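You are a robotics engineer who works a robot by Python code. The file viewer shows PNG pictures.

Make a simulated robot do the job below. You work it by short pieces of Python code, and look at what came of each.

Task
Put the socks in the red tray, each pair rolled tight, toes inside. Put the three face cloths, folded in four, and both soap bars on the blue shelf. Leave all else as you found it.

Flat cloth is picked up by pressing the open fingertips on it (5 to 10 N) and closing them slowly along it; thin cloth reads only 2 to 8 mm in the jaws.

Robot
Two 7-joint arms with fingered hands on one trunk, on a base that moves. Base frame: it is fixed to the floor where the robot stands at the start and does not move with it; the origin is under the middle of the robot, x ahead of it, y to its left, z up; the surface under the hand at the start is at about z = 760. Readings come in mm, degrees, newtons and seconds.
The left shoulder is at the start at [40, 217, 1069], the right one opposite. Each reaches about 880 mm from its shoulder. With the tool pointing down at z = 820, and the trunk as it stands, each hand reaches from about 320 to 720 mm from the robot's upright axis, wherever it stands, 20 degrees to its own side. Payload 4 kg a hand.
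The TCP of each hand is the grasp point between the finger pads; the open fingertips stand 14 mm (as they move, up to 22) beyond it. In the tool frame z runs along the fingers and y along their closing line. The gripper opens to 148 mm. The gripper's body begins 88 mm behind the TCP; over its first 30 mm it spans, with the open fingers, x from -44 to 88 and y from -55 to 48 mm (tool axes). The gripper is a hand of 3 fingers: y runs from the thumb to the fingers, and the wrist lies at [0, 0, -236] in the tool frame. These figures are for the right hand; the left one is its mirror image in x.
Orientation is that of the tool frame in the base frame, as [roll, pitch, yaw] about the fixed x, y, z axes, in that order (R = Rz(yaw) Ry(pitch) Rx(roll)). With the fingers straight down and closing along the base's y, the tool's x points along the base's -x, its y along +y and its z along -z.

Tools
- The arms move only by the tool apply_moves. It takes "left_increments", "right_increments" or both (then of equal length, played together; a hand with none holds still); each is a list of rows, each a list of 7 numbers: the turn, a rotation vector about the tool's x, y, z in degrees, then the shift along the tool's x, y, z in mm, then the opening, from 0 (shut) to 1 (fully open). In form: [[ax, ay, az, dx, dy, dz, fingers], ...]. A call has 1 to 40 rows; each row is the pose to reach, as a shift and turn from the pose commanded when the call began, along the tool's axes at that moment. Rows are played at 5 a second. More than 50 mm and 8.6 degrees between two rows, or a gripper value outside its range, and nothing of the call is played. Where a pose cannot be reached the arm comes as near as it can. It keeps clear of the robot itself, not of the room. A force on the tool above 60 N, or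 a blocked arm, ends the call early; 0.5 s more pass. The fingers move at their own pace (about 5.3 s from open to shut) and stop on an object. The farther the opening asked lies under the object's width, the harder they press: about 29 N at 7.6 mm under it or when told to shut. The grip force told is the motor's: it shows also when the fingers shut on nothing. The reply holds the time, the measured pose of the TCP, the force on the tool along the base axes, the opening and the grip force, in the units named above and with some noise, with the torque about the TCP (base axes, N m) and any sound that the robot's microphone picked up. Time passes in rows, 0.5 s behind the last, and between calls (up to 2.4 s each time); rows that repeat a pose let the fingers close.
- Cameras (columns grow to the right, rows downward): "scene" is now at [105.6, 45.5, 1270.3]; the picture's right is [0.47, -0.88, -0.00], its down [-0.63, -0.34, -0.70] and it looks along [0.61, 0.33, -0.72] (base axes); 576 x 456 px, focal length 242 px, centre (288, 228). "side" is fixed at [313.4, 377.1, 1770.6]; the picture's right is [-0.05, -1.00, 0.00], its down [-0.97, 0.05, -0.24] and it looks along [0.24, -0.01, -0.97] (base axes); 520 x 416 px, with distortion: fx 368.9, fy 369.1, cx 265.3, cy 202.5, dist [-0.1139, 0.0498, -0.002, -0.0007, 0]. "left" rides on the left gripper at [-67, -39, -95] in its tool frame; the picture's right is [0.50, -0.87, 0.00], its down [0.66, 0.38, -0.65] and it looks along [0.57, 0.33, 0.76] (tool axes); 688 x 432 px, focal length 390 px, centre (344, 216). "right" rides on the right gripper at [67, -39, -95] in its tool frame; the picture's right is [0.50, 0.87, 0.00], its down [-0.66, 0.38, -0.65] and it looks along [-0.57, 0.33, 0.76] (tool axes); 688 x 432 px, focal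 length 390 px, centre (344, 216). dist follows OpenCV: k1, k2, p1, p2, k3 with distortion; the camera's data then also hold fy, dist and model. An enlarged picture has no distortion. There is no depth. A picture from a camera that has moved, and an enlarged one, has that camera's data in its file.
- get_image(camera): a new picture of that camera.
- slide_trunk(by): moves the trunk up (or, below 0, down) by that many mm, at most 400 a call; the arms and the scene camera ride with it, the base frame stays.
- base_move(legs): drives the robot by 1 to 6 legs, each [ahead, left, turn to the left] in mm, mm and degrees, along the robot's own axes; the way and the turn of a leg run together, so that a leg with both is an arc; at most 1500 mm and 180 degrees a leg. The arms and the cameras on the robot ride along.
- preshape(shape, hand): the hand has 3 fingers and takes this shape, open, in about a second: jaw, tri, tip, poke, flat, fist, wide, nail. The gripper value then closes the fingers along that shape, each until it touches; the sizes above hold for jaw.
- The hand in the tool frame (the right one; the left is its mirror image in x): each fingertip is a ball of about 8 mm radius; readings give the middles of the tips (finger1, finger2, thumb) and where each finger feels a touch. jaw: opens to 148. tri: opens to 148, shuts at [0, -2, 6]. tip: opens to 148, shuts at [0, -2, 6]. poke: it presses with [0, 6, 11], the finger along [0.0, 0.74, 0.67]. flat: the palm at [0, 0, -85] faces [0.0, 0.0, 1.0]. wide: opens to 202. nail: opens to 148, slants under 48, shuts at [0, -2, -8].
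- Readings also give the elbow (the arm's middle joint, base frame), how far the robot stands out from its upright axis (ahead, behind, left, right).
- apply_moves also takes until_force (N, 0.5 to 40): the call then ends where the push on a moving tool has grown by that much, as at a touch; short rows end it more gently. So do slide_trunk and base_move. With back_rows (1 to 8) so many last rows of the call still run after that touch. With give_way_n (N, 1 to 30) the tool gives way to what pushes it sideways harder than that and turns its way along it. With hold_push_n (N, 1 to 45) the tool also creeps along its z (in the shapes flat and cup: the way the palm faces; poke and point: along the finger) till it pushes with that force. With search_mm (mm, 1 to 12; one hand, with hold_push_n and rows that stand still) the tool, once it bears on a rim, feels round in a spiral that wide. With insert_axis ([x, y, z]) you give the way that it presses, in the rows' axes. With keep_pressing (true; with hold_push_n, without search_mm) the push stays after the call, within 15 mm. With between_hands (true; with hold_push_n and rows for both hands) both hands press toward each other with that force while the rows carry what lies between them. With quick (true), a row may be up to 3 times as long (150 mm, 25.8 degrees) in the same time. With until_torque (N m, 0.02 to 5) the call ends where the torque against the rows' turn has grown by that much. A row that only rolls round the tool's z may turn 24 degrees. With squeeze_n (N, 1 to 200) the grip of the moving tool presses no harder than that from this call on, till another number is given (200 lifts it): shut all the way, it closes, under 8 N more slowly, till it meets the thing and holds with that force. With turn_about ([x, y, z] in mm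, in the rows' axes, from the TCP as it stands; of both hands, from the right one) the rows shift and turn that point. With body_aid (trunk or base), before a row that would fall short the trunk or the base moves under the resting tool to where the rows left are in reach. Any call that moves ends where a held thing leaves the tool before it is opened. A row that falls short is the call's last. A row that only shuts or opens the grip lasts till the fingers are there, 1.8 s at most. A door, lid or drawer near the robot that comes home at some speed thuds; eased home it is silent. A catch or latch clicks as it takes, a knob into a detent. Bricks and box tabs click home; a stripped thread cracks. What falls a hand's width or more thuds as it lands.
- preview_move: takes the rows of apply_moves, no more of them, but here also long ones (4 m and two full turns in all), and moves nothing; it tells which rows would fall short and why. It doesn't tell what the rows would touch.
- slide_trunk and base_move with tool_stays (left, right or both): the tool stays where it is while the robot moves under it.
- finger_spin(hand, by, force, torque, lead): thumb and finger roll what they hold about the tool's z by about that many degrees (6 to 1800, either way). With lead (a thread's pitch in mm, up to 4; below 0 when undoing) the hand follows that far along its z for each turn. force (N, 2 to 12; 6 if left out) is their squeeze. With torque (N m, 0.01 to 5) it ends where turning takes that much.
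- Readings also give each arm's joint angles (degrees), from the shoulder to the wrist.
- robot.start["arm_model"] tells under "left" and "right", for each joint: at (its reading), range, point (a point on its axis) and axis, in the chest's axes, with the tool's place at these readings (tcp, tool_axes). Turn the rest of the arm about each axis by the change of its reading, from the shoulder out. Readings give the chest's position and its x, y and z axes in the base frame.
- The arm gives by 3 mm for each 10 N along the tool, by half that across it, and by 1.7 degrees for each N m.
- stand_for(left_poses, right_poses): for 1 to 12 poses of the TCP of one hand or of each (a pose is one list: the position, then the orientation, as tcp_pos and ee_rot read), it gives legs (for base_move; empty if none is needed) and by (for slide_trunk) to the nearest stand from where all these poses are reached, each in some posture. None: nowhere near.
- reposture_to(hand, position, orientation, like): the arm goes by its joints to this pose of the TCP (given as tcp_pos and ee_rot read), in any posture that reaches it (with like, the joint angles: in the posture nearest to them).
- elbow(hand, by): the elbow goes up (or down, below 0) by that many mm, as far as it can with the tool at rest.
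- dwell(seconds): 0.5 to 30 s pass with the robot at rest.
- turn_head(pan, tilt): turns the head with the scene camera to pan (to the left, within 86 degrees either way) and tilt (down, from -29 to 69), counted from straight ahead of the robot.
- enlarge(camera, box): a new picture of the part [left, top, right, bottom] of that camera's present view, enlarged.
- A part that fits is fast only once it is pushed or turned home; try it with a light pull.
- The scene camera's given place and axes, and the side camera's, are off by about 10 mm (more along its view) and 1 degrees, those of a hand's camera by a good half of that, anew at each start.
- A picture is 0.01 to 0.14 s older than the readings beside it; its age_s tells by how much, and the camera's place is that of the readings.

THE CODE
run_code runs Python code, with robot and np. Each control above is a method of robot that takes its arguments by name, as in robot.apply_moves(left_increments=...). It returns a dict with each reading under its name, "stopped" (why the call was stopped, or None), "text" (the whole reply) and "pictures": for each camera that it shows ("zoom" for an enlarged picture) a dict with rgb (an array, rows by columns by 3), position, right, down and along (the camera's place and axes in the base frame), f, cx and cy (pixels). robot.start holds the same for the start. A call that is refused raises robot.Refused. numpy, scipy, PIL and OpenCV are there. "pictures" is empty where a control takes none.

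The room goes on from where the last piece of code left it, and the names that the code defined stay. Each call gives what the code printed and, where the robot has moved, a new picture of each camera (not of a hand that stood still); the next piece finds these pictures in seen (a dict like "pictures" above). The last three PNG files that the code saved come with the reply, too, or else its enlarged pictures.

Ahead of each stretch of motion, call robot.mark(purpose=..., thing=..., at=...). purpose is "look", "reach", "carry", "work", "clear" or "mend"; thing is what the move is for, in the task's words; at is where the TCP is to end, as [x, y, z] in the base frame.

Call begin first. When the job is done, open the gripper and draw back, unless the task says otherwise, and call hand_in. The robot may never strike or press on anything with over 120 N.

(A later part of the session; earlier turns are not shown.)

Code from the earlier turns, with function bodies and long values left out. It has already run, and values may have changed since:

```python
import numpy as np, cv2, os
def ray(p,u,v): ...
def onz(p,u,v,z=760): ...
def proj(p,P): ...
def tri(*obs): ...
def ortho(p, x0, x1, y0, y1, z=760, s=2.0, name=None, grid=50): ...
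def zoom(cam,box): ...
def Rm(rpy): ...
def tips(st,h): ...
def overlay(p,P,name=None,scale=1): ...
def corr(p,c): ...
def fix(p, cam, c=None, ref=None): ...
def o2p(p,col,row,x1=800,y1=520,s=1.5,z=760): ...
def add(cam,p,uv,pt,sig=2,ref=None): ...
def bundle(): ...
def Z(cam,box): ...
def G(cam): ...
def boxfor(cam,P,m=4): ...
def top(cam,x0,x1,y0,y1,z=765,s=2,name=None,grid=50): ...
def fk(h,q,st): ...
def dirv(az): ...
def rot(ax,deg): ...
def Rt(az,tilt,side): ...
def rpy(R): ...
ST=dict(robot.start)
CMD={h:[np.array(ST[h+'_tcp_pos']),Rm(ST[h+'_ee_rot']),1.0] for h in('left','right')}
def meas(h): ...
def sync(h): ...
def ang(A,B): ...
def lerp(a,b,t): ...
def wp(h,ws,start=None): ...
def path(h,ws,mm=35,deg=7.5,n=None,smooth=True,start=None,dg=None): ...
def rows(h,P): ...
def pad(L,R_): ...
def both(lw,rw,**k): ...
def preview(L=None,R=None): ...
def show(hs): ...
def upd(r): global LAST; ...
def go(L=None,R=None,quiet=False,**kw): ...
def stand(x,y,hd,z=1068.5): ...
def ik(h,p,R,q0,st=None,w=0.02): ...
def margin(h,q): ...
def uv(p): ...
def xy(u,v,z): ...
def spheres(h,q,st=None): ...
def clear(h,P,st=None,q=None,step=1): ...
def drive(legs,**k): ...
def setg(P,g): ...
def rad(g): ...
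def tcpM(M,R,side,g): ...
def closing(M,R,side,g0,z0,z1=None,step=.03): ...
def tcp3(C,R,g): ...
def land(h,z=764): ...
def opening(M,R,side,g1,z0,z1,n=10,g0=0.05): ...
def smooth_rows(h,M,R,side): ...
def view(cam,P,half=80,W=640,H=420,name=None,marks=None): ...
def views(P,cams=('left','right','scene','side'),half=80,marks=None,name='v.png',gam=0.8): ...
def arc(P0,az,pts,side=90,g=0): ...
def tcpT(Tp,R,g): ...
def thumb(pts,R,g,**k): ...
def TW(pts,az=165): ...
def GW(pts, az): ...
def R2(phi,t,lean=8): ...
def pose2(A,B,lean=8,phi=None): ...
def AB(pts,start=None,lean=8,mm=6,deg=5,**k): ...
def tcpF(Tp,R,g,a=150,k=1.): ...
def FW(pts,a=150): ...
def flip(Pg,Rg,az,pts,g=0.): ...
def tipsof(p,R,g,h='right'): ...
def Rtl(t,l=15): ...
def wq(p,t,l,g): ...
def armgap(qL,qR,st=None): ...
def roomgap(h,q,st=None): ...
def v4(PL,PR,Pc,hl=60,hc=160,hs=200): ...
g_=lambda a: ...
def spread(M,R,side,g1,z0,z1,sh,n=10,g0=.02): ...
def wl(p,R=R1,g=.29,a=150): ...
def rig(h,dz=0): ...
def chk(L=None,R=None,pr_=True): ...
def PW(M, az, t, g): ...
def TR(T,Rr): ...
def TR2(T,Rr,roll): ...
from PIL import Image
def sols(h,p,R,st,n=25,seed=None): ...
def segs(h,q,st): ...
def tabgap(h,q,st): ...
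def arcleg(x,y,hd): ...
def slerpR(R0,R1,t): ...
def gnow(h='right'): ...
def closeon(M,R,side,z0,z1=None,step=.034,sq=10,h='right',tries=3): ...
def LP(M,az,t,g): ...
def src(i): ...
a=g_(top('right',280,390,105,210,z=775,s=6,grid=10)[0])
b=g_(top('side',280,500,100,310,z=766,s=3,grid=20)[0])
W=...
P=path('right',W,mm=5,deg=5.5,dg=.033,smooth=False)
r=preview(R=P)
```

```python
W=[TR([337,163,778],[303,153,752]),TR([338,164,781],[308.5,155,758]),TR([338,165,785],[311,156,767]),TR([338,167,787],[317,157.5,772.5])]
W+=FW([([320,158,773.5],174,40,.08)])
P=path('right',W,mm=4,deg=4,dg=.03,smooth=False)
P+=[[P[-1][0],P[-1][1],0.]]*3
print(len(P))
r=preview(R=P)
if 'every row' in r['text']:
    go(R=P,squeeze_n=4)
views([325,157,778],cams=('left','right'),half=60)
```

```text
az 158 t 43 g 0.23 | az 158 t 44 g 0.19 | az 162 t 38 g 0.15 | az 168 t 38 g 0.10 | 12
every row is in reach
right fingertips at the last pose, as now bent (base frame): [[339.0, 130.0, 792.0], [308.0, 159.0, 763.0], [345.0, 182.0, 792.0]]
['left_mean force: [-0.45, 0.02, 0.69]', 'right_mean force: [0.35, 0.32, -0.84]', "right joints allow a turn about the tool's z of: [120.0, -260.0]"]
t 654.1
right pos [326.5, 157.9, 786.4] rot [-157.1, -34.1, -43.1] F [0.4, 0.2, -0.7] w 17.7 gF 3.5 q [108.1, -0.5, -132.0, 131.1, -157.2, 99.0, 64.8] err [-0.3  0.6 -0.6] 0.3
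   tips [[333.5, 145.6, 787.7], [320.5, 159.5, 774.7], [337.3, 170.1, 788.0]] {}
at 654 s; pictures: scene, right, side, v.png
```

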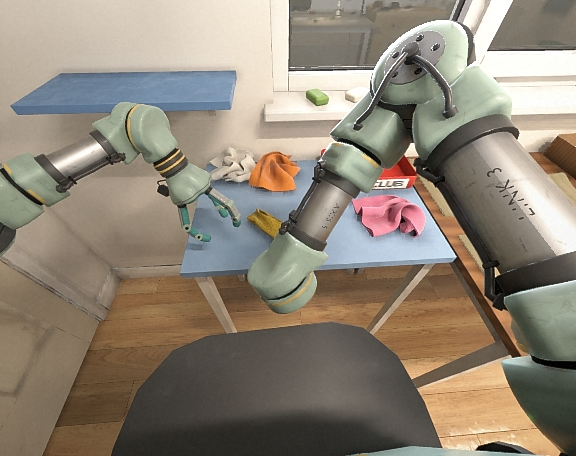

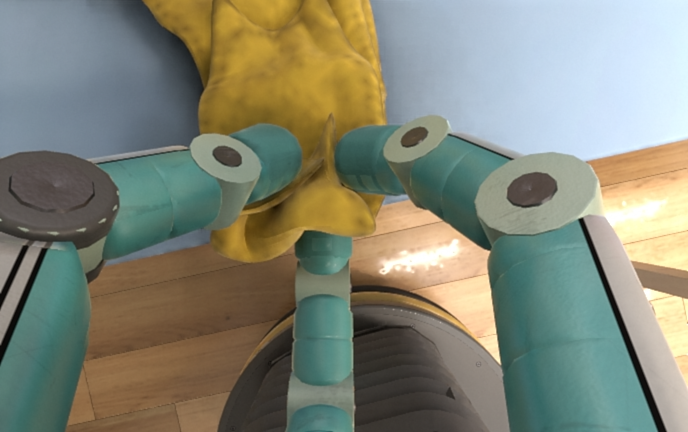

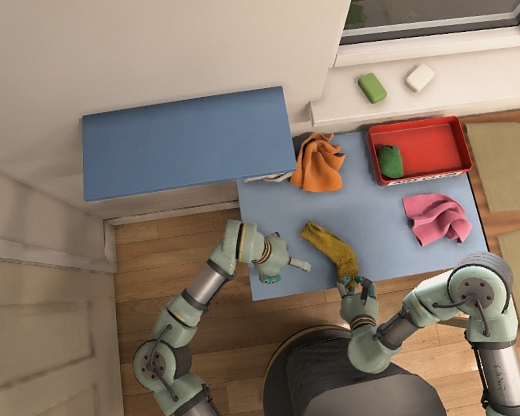

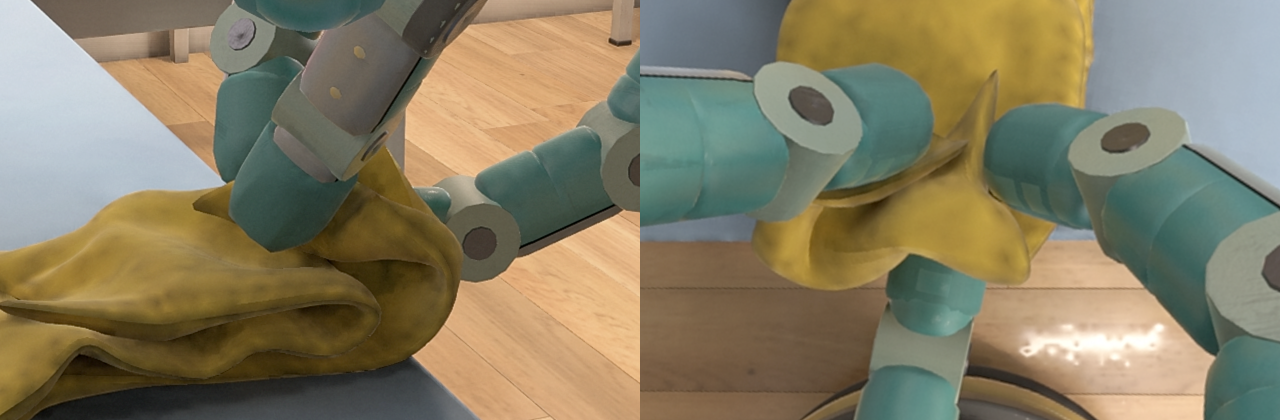

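```python
W=[([336,159,804],Rt(179,18,150),0),([351,161,815],Rt(187,-8,150),0),([367,164,813],Rt(196,-31,150),0),([380,167,802],Rt(202,-42,150),0),([385,168,793],Rt(203,-42,150),0)]
P=path('right',W,mm=8,deg=6.5)
r=preview(R=P);c=chk(R=P)
if 'every row' in r['text'] and min(c)>10:
    robot.mark(purpose='work',thing='yellow socks',at=P[-1][0].round().tolist())
    go(R=P)
views([378,167,778],half=70)
```

```text
every row is in reach
right fingertips at the last pose, as now bent (base frame): [[391.0, 159.0, 786.0], [374.0, 164.0, 798.0], [382.0, 181.0, 784.0]]
arms (82, 'palm', 'wrist', 14) room (27, 'cam', 'table', 'right', 14) qL [  82.   33.  -79.   84. -104.  102.   22.] qR [  85.  -15. -145.   11. -102.  160. -122.]
["right joints allow a turn about the tool's z of: [290.0, -60.0]"]
t 657.9
right pos [386.6, 169.6, 794.5] rot [155.9, 35.2, -15.4] F [-0.3, 0.9, 2.1] w 15.1 gF 4.0 q [86.5, -14.5, -147.7, 13.8, -96.2, 157.2, -118.8] err [1.6 1.6 1.5] 0.7
   tips [[390.7, 161.4, 787.9], [376.8, 164.7, 798.5], [383.9, 180.7, 787.3]] {}
at 658 s; pictures: scene, right, side, v.png
```

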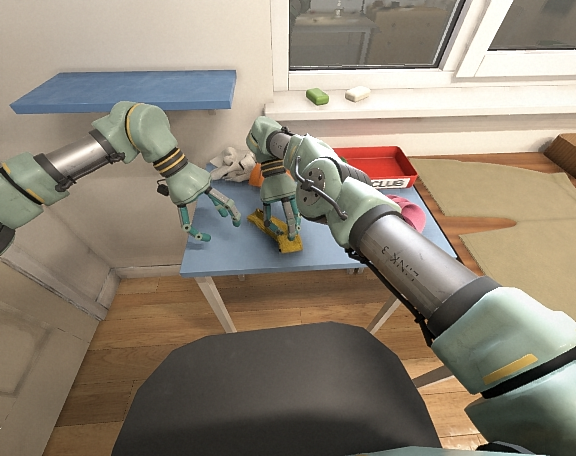

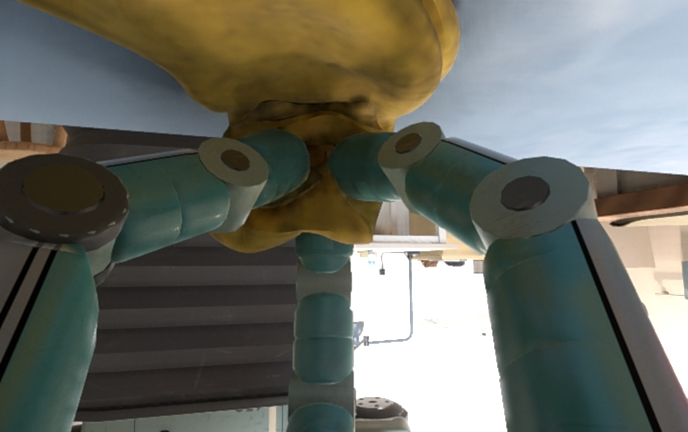

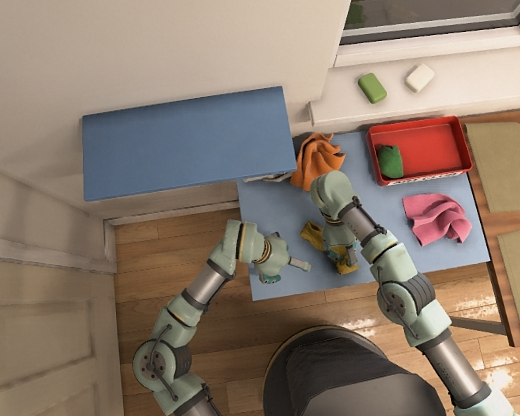

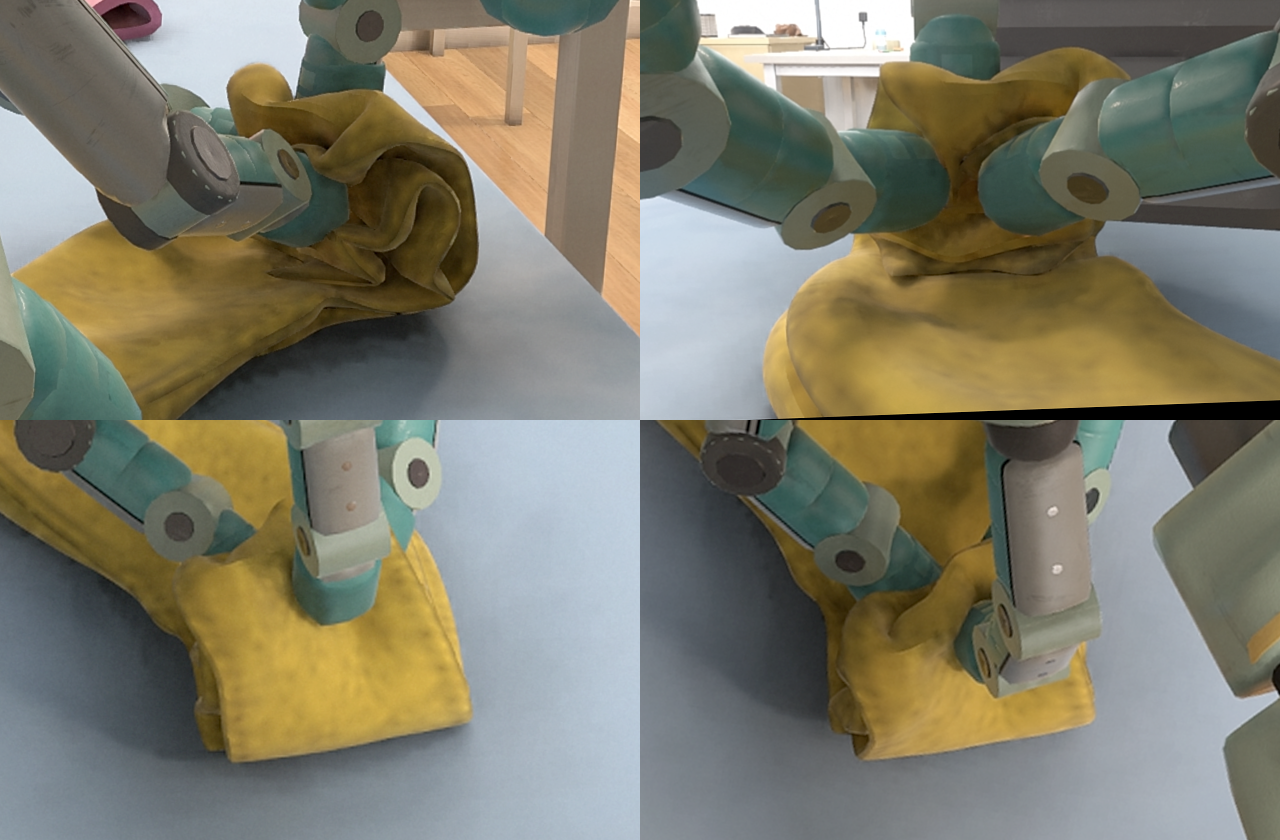

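```python
for pos in ([355,110],[375,140],[400,170],[390,90]):
  for az_ in (205,220,235):
    q=np.array([100,10,-110,90,-120,100,-20.]);out=[]
    for t in (-42,-20,0,20,40):
        p_=np.array([*pos,788.])-dirv(az_)*(20-t*.4)
        q,e=ik('right',p_,Rt(az_,t,150),q)
        if t in(-42,40): out.append((q.round().astype(int).tolist(),round(e,1),int(margin('right',q)),roomgap('right',q)[0]))
    print(pos,az_,out)
im1,p=top('side',300,560,100,350,z=766,s=2.5,grid=20);Image.fromarray(g_(im1)).save('a.png')
```

```text
[355, 110] 205 [([89, -4, -127, 32, -105, 144, -103], np.float64(0.1), 19, 20), ([104, 32, -127, 134, -163, 74, 24], np.float64(16.8), 1, 72)]
[355, 110] 220 [([91, -7, -131, 37, -106, 141, -109], np.float64(0.1), 15, 20), ([80, 47, -100, 134, -163, 74, -13], np.float64(5.3), 1, 65)]
[355, 110] 235 [([94, -9, -131, 47, -106, 134, -110], np.float64(0.1), 14, 20), ([69, 52, -85, 131, -150, 67, -39], np.float64(0.0), 13, 61)]
[375, 140] 205 [([84, -13, -128, 11, -119, 158, -123], np.float64(12.8), 6, 29), ([106, 25, -130, 129, -163, 71, 30], np.float64(10.7), 1, 67)]
[375, 140] 220 [([84, -17, -134, 11, -123, 158, -135], np.float64(9.9), 5, 13), ([85, 41, -106, 129, -163, 72, -7], np.float64(2.3), 1, 61)]
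[375, 140] 235 [([85, -21, -142, 14, -118, 153, -141], np.float64(1.2), 1, 16), ([54, 43, -64, 125, -153, 81, -54], np.float64(0.0), 10, 60)]
[400, 170] 205 [([85, -14, -121, 11, -117, 147, -112], np.float64(35.3), 8, 19), ([106, 19, -132, 123, -163, 68, 34], np.float64(3.1), 1, 62)]
[400, 170] 220 [([85, -18, -128, 11, -119, 148, -125], np.float64(33.0), 4, 2), ([75, 37, -91, 123, -163, 79, -19], np.float64(0.1), 1, 60)]
[400, 170] 235 [([84, -22, -118, 11, -140, 151, -139], np.float64(24.7), 1, 19), ([44, 30, -47, 119, -162, 97, -73], np.float64(0.0), 1, 60)]
[390, 90] 205 [([84, -8, -131, 11, -121, 159, -129], np.float64(9.2), 4, 26), ([99, 40, -122, 130, -163, 72, 13], np.float64(10.1), 1, 66)]
[390, 90] 220 [([85, -13, -140, 12, -119, 157, -139], np.float64(3.7), 6, 23), ([58, 49, -70, 129, -162, 83, -37], np.float64(0.0), 2, 60)]
[390, 90] 235 [([91, -11, -137, 33, -110, 139, -125], np.float64(0.1), 10, 20), ([67, 53, -80, 124, -142, 63, -48], np.float64(0.0), 20, 60)]
at 658 s; pictures: a.png
```

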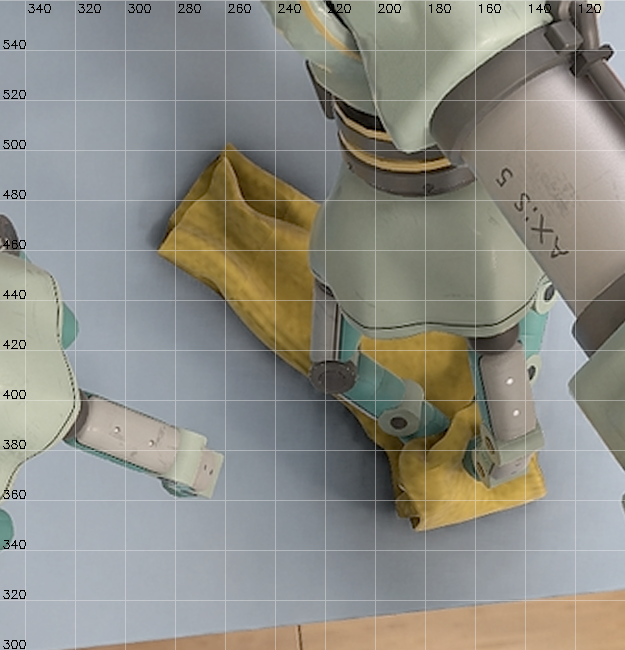

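```python
W=FW([([377,165,799],203,-36,.17),([378,165,800],203,-26,.25),([380,165.5,798],202,-15,.31),([381,166,792],202,-2,.33),([381,166,786],201,13,.32),([380,166,781],200,28,.28)])
P=path('right',W,mm=5,deg=5.5,dg=.036)
r=preview(R=P)
if 'every row' in r['text']:
    go(R=P)
views([380,167,775],half=70)
Image.fromarray(g_(top('right',335,445,115,225,z=780,s=6,grid=10)[0])).save('t.png')
```

```text
every row is in reach
right fingertips at the last pose, as now bent (base frame): [[409.0, 166.0, 801.0], [393.0, 170.0, 794.0], [403.0, 187.0, 801.0]]
["right joints allow a turn about the tool's z of: [190.0, -220.0]"]
t 661.9
right pos [399.9, 172.7, 802.0] rot [-164.7, -24.3, -13.6] F [0.6, -0.2, 0.4] w 40.6 gF 0.0 q [95.0, 25.2, -107.9, 118.2, -148.3, 85.4, 5.8] err [-1.3 -1.   2.2] 0.5
   tips [[423.3, 154.7, 804.0], [378.6, 165.1, 782.7], [406.2, 201.3, 803.7]] {}
at 662 s; pictures: scene, right, side, v.png, t.png
```

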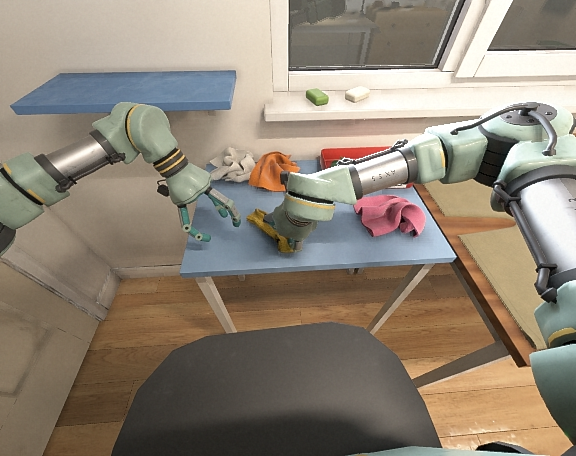

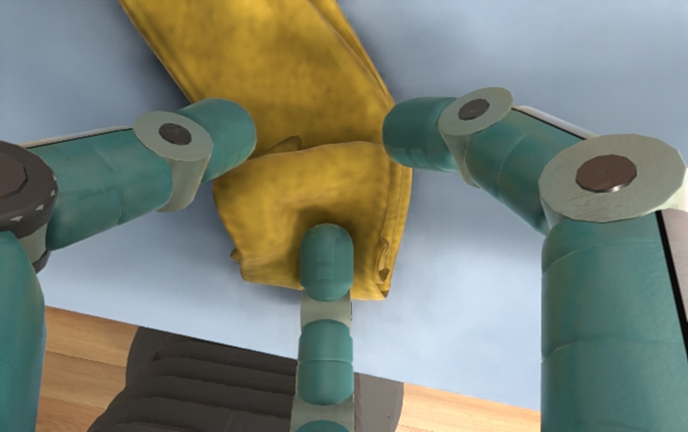

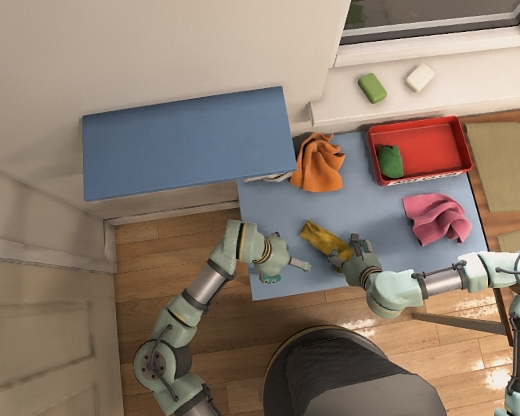

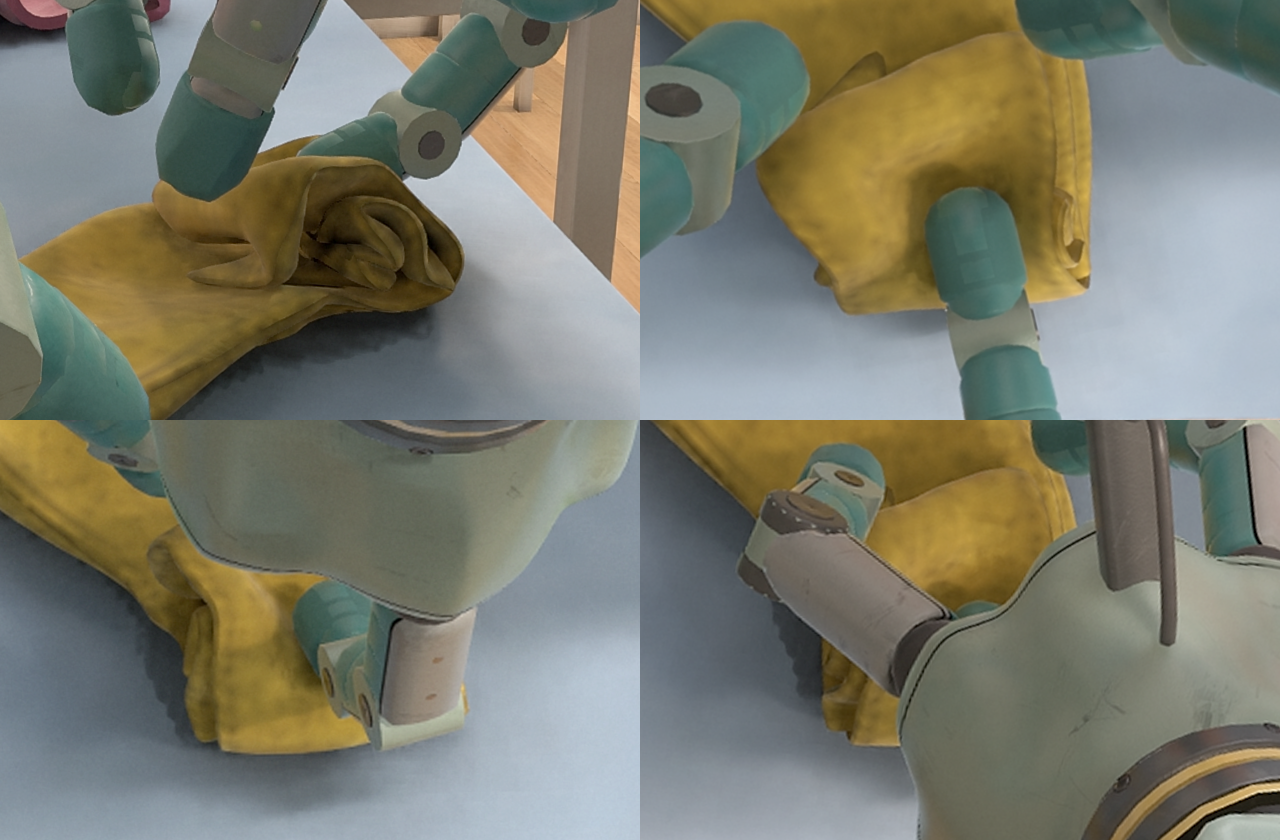

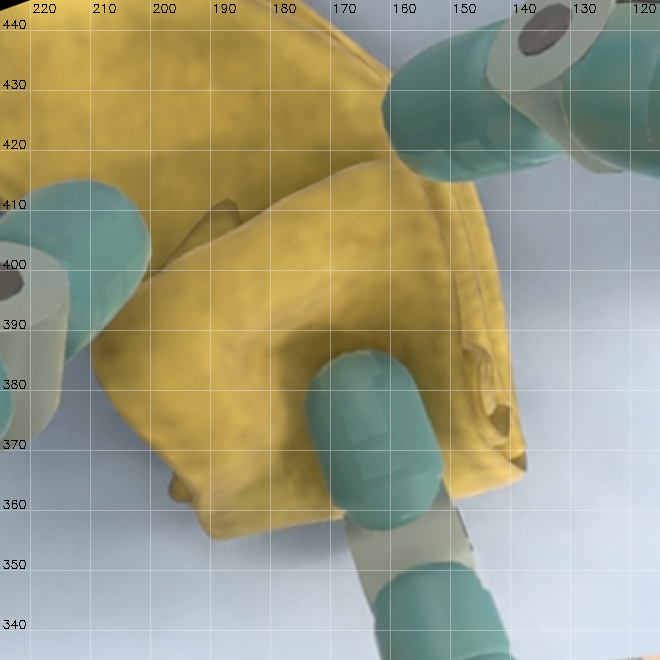

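```python
W=FW([([379,165.5,782],200,40,.11)])+[PW([397,172,791],199,15,.10),PW([396.5,172,784],198,-12,.10)]
P=path('right',W,mm=4,deg=5.5,dg=.033,smooth=False)
for w in P[::2]: print(round(w[2],2),tipsof(*w).round().tolist())
P2=path('right',[PW([396.5,172,768],198,-12,.10)],mm=1.6,start=P[-1])
r=preview(R=P+P2)
# later poses
T=[PW([340,130,775],178,-12,.1),PW([340,130,779],177,-22,.26),PW([340,130,780],176,10,.27),PW([340,130,781],175,43,.27)]
Q=path('right',T,mm=20,deg=8,start=P2[-1],smooth=False);r2=preview(R=(P[::2]+Q)[:40])
if 'every row' in r['text']:
    go(R=P,quiet=True);print(ST['right_force'])
    go(R=P2,until_force=3.5)
    print(tipsof(*CMD['right']).round(1))
views([385,170,775],half=70)
```

```text
0.25 [[420.0, 156.0, 801.0], [380.0, 166.0, 781.0], [404.0, 199.0, 801.0]]
0.18 [[411.0, 157.0, 799.0], [380.0, 166.0, 781.0], [398.0, 192.0, 799.0]]
0.12 [[402.0, 159.0, 798.0], [379.0, 166.0, 782.0], [392.0, 186.0, 798.0]]
0.11 [[401.0, 159.0, 795.0], [378.0, 165.0, 783.0], [392.0, 185.0, 795.0]]
0.1 [[401.0, 159.0, 792.0], [376.0, 165.0, 784.0], [393.0, 185.0, 792.0]]
0.1 [[401.0, 159.0, 789.0], [375.0, 165.0, 786.0], [393.0, 185.0, 789.0]]
0.1 [[401.0, 159.0, 787.0], [375.0, 165.0, 787.0], [393.0, 185.0, 787.0]]
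0.1 [[401.0, 159.0, 784.0], [375.0, 165.0, 789.0], [392.0, 185.0, 784.0]]
every row is in reach
right fingertips at the last pose, as now bent (base frame): [[409.0, 150.0, 770.0], [361.0, 161.0, 778.0], [394.0, 198.0, 769.0]]
every row is in reach
right fingertips at the last pose, as now bent (base frame): [[336.0, 106.0, 784.0], [307.0, 134.0, 754.0], [341.0, 155.0, 783.0]]
[-0.3, 0.5, 1.1]
["right joints allow a turn about the tool's z of: [210.0, -130.0]", "stopped in row 10 (right hand): the force on the tool changed by as much as was asked; the commanded pose now lies on the row's line, as far along as the tool got"]
STOPPED stopped in row 10 (right hand): the force on the tool changed by as much as was asked; the commanded pose now lies on the row's line, as far along as the tool got off: [('right', array([-0.7, -0.1,  8.2]), np.float64(0.7))]
t 668.2
right pos [389.8, 170.0, 783.7] rot [174.4, 10.0, -12.8] F [-0.1, 0.7, 3.3] w 13.3 gF 0.4 q [104.6, 9.4, -126.4, 80.1, -80.6, 80.2, -36.1] err [0.1 0.1 1. ] 0.0
   tips [[397.8, 160.6, 777.4], [376.8, 166.2, 781.1], [391.1, 183.0, 777.7]] {}
[[399.8 159.1 775.3]
 [374.2 164.9 779.9]
 [391.7 184.5 775.4]]
at 668 s; pictures: scene, right, side, v.png
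```

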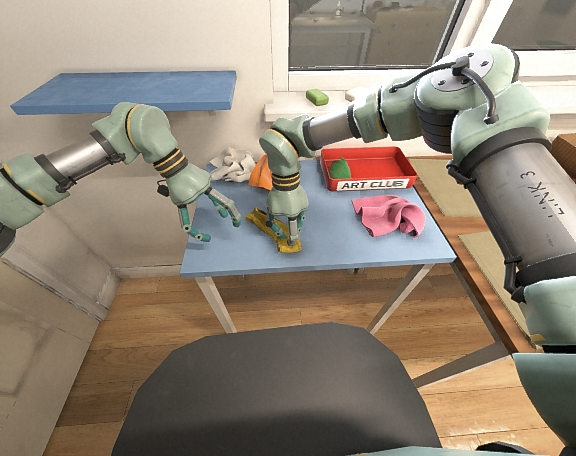

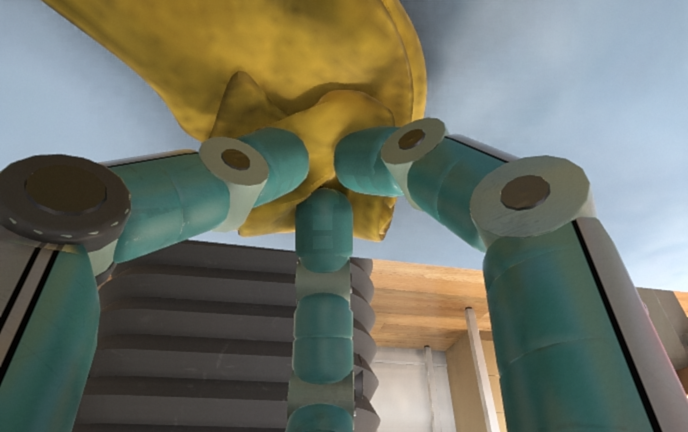

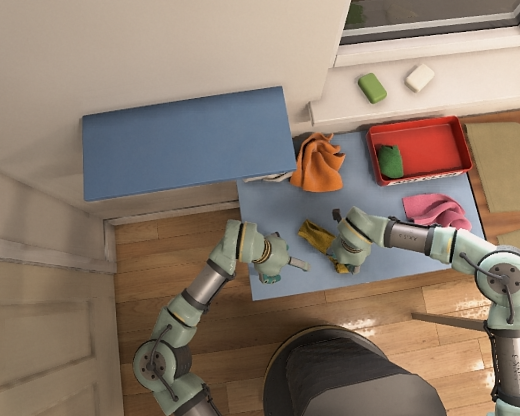

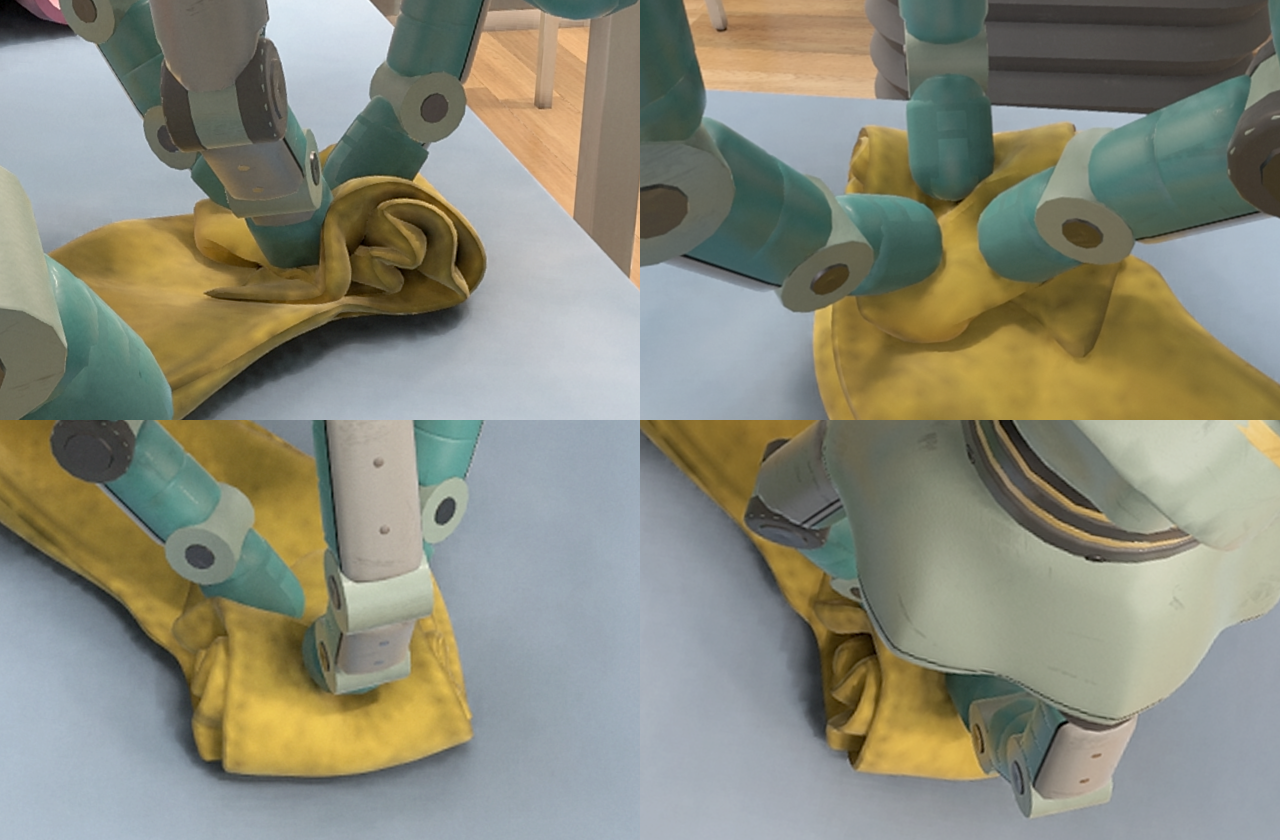

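```python
Th=[391.7,184.3,775.6]
W=[TR2(Th,[367,163,791],6),TR2(Th,[352,159,790],12),TR2(Th,[344,157,781],14),TR2(Th,[344,157,770.3],14)]
P=path('right',W,mm=5,deg=5.5,dg=.03,smooth=False)
for w in P[::2]+P[-1:]: print(round(w[2],2),tipsof(*w).round().tolist())
r=preview(R=P);c=chk(R=P)
```

```text
az 187 t -30 g 0.17 | az 181 t -20 g 0.28 | az 180 t -6 g 0.32 | az 180 t 6 g 0.32 | 0.12 [[399.0, 156.0, 776.0], [372.0, 164.0, 783.0], [392.0, 185.0, 776.0]]
0.17 [[398.0, 150.0, 778.0], [368.0, 163.0, 790.0], [392.0, 184.0, 776.0]]
0.22 [[397.0, 143.0, 781.0], [360.0, 161.0, 791.0], [391.0, 184.0, 775.0]]
0.28 [[395.0, 136.0, 784.0], [352.0, 159.0, 790.0], [392.0, 184.0, 776.0]]
0.31 [[393.0, 132.0, 786.0], [346.0, 157.0, 783.0], [392.0, 184.0, 775.0]]
0.32 [[391.0, 130.0, 787.0], [344.0, 157.0, 775.0], [392.0, 184.0, 776.0]]
0.32 [[389.0, 130.0, 787.0], [344.0, 157.0, 770.0], [392.0, 184.0, 776.0]]
every row is in reach
right fingertips at the last pose, as now bent (base frame): [[379.0, 146.0, 783.0], [362.0, 158.0, 776.0], [381.0, 168.0, 778.0]]
arms (65, 'palm', 'wrist', 8) room (57, 'cam', 'table', 'right', 2) qL [  82.   33.  -79.   84. -104.  102.   22.] qR [ 112.    3. -133.  102. -105.   71.   22.]
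at 668 s; pictures: scene, side
```

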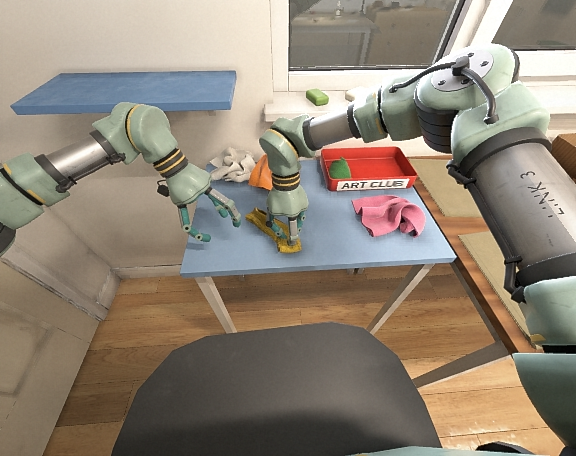

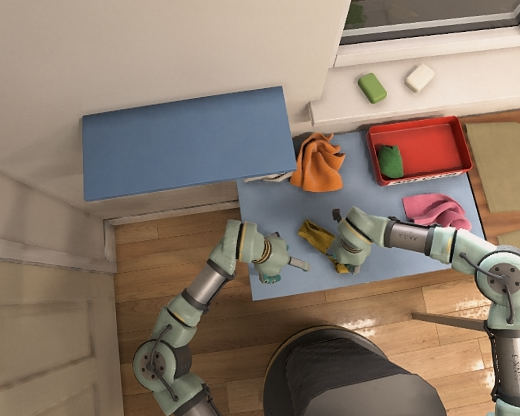

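```python
robot.mark(purpose='reach',thing='yellow sock roll',at=P[-1][0].round().tolist())
go(R=P)
views([375,165,775],half=65)
Image.fromarray(g_(top('right',325,435,110,220,z=778,s=6,grid=10)[0])).save('t.png')
```

```text
["right joints allow a turn about the tool's z of: [190.0, -190.0]"]
t 671.1
right pos [372.8, 159.2, 784.5] rot [176.1, -17.7, -30.4] F [0.5, 1.6, 1.6] w 48.1 gF 0.0 q [112.2, 3.8, -131.5, 103.7, -107.1, 73.1, 22.2] err [-0.9  0.7  1.2] 0.1
   tips [[388.3, 131.2, 788.3], [343.6, 157.7, 771.3], [391.7, 185.4, 777.3]] {}
at 671 s; pictures: scene, right, side, v.png, t.png
```

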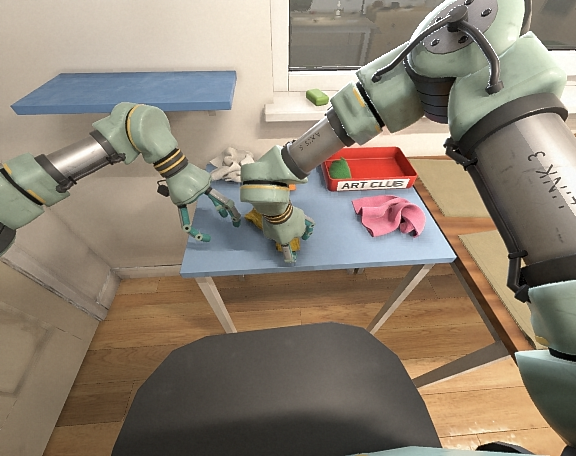

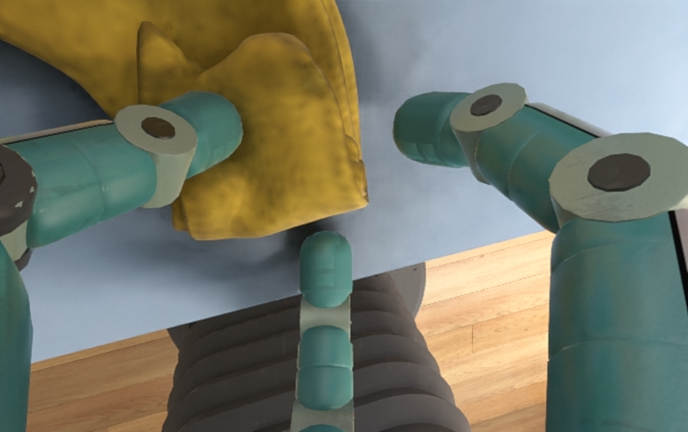

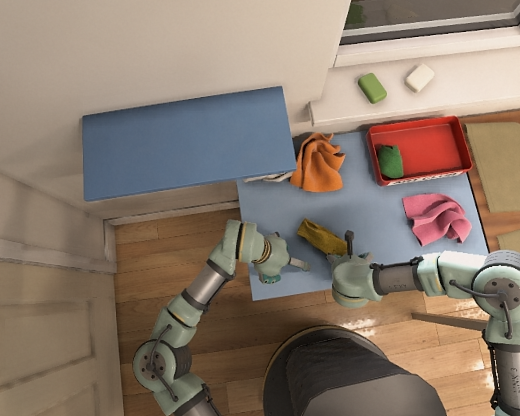

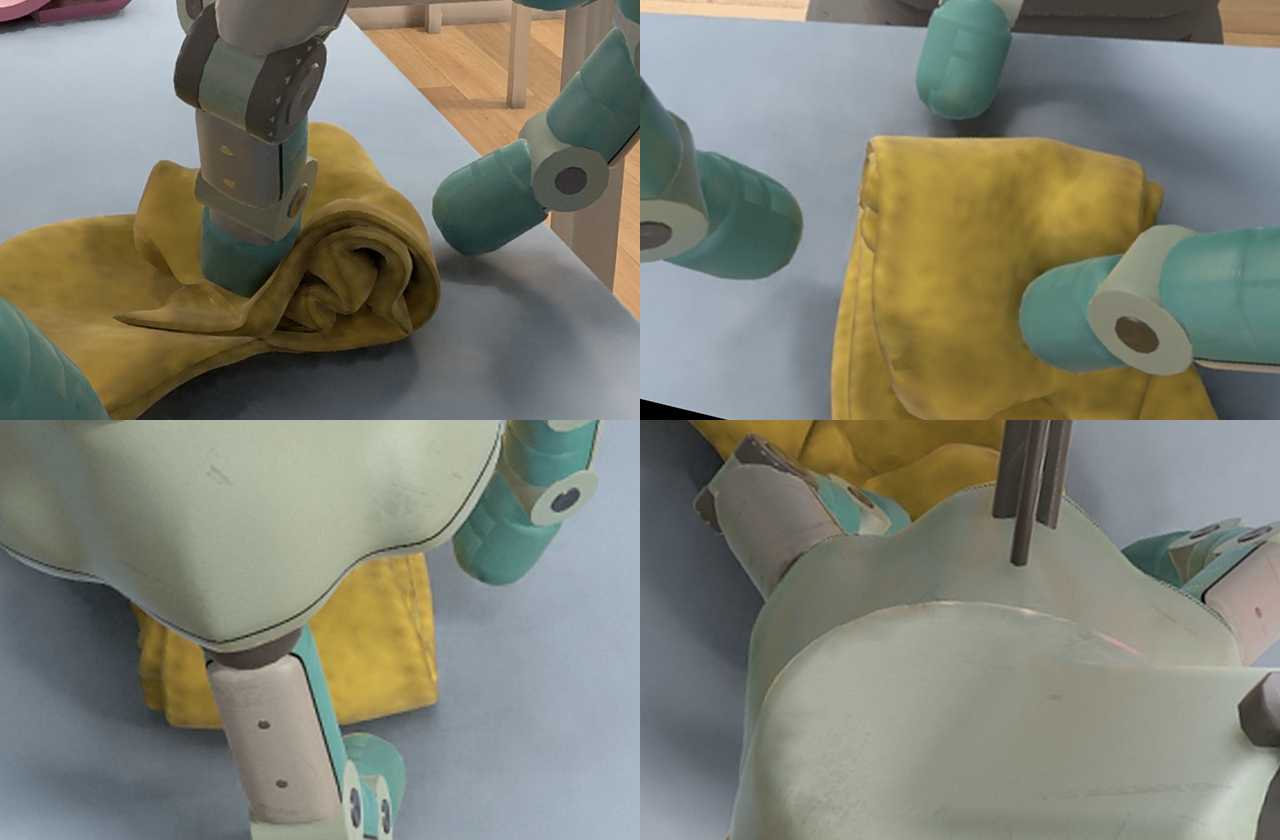

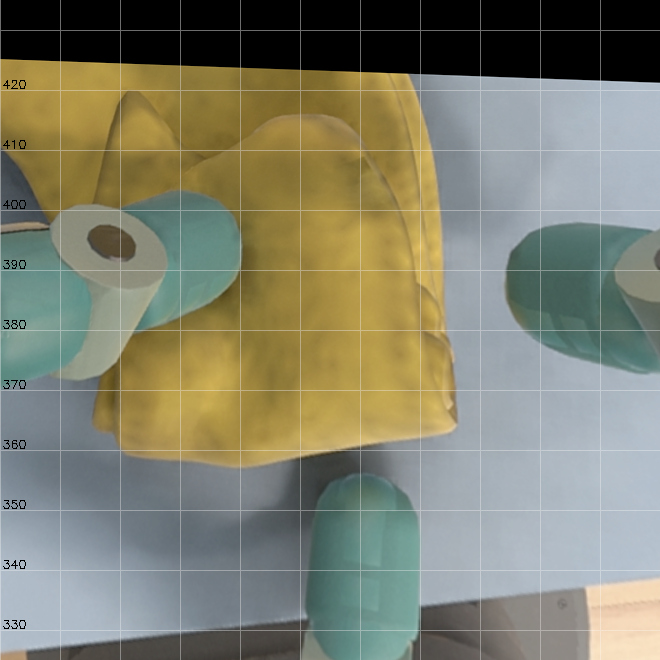

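```python
def RP(rear,pair):
    v=np.array(pair,float)-np.array(rear,float);rd=np.linalg.norm(v)/1.5;g=(rd-8)/74
    t=np.degrees(np.arcsin(v[2]/(1.5*rd)));a=np.degrees(np.arctan2(v[1],v[0]))
    print('az %.0f t %.0f g %.2f'%(180+a,t,g),end=' | ')
    return FW([(rear,180+a,t,g)])[0]
W=[TR2([391.7,185.5,777],[350,167,770.3],16),RP([356,169,770.3],[391,174,795]),RP([361,170,770.6],[387,174,790]),RP([364,170.5,771.5],[383,173.5,786])]
P=path('right',W,mm=4,deg=5,dg=.03,smooth=False)
P+=[[P[-1][0],P[-1][1],0.]]*3
print()
for w in P[::2]: print(round(w[2],2),tipsof(*w).round().tolist())
r=preview(R=P);c=chk(R=P)
if 'every row' in r['text'] and min(c)>10:
    go(R=P,squeeze_n=4)
views([375,170,778],half=60)
```

```text
az 174 t 10 g 0.25 | az 188 t 35 g 0.28 | az 189 t 36 g 0.19 | az 189 t 37 g 0.11 | 
0.29 [[387.0, 135.0, 787.0], [346.0, 161.0, 770.0], [392.0, 185.0, 776.0]]
0.25 [[385.0, 142.0, 788.0], [350.0, 167.0, 770.0], [392.0, 187.0, 779.0]]
0.26 [[389.0, 145.0, 791.0], [352.0, 168.0, 770.0], [391.0, 192.0, 785.0]]
0.27 [[392.0, 147.0, 793.0], [354.0, 168.0, 770.0], [389.0, 196.0, 791.0]]
0.26 [[393.0, 151.0, 794.0], [357.0, 169.0, 770.0], [387.0, 197.0, 794.0]]
0.2 [[390.0, 155.0, 791.0], [360.0, 170.0, 771.0], [385.0, 193.0, 791.0]]
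0.14 [[387.0, 158.0, 788.0], [363.0, 170.0, 771.0], [382.0, 189.0, 788.0]]
0.0 [[381.0, 166.0, 784.0], [370.0, 172.0, 776.0], [379.0, 180.0, 784.0]]
0.0 [[381.0, 166.0, 784.0], [370.0, 172.0, 776.0], [379.0, 180.0, 784.0]]
every row is in reach
right fingertips at the last pose, as now bent (base frame): [[392.0, 147.0, 791.0], [351.0, 168.0, 763.0], [385.0, 203.0, 792.0]]
arms (60, 'palm', 'wrist', 1) room (62, 'palm', 'table', 'right', 13) qL [  82.   33.  -79.   84. -104.  102.   22.] qR [ 112.    6. -137.  125. -156.   75.   56.]
['left_mean force: [-0.57, 0.59, 0.44]', 'right_mean force: [1.04, -0.48, -0.38]', "right joints allow a turn about the tool's z of: [140.0, -240.0]"]
t 675.3
right pos [372.3, 171.9, 786.3] rot [-159.8, -31.3, -26.5] F [1.0, -0.3, -0.4] w 22.3 gF 3.7 q [112.9, 5.0, -137.9, 125.9, -155.4, 74.2, 57.2] err [-0.8 -0.   0.3] 0.4
   tips [[381.5, 160.8, 787.1], [362.9, 170.2, 773.9], [379.8, 187.8, 787.4]] {}
at 675 s; pictures: scene, right, side, v.png
```

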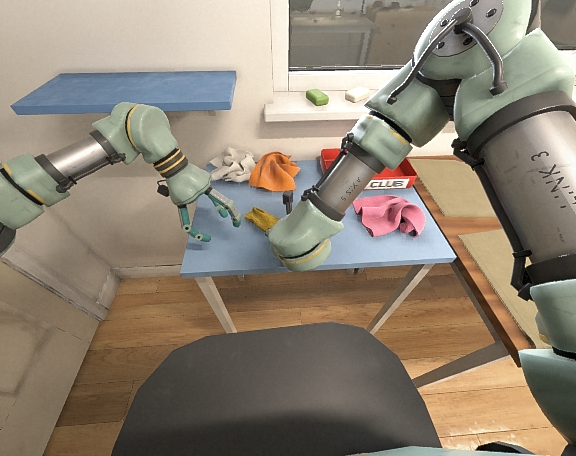

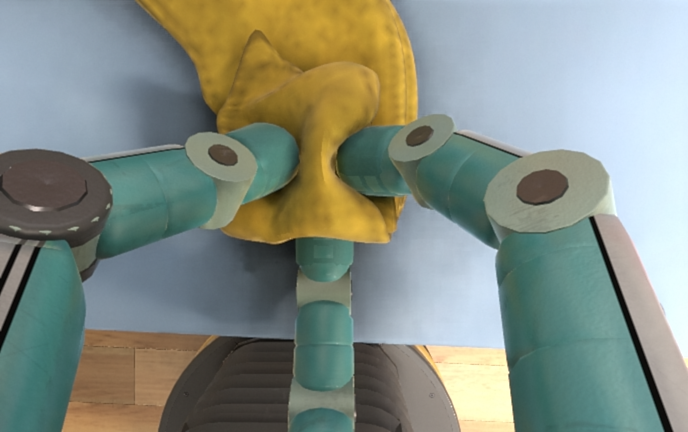

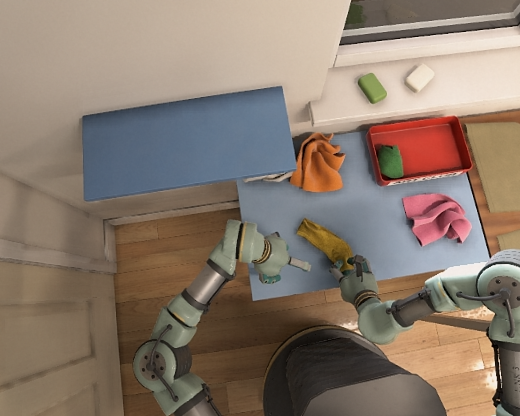

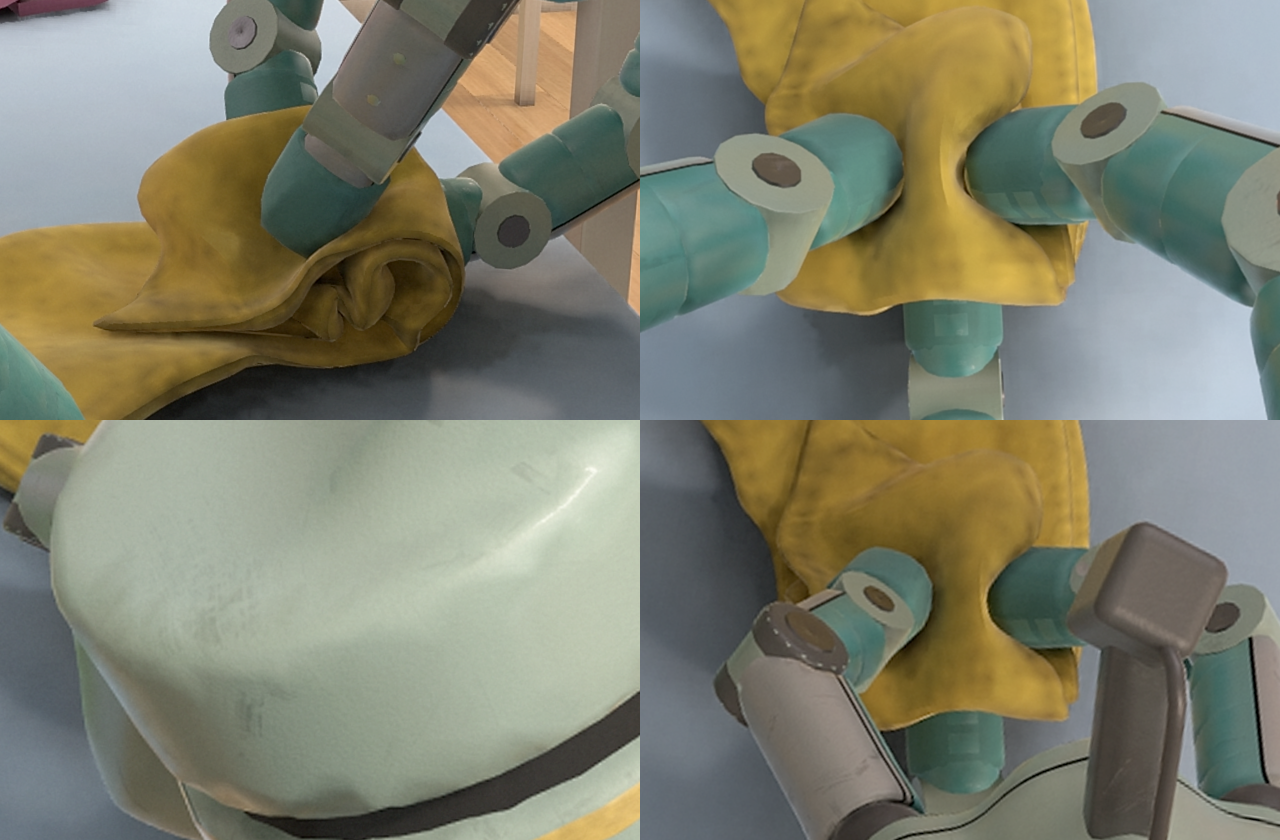

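```python
W=[([350,144,791],Rt(195,20,150),0),([331,119,802],Rt(204,0,150),0),([339,125,814],Rt(211,-20,150),0),([351,134,812],Rt(217,-36,150),0),([361,142,801],Rt(221,-42,150),0),([364,144.5,797],Rt(222,-42,150),0)]
P=path('right',W,mm=8,deg=6)
r=preview(R=P);c=chk(R=P)
if 'every row' in r['text'] and min(c)>10:
    robot.mark(purpose='work',thing='yellow socks',at=P[-1][0].round().tolist())
    go(R=P)
views([360,143,778],half=70)
```

```text
every row is in reach
right fingertips at the last pose, as now bent (base frame): [[374.0, 138.0, 791.0], [353.0, 136.0, 805.0], [356.0, 157.0, 789.0]]
arms (37, 'palm', 'wrist', 17) room (29, 'cam', 'table', 'right', 17) qL [  82.   33.  -79.   84. -104.  102.   22.] qR [  98.  -11. -146.   46.  -80.  127. -101.]
["right joints allow a turn about the tool's z of: [270.0, -70.0]"]
t 680.4
right pos [363.6, 144.6, 797.8] rot [155.4, 35.4, 4.0] F [1.0, 1.0, 0.6] w 15.4 gF 4.1 q [96.3, -6.7, -133.9, 49.2, -93.4, 131.1, -97.8] err [-0.4  0.1  0.8] 0.3
   tips [[372.2, 138.3, 790.9], [353.6, 136.3, 802.0], [357.2, 154.1, 789.6]] {}
at 681 s; pictures: scene, right, side, v.png
```

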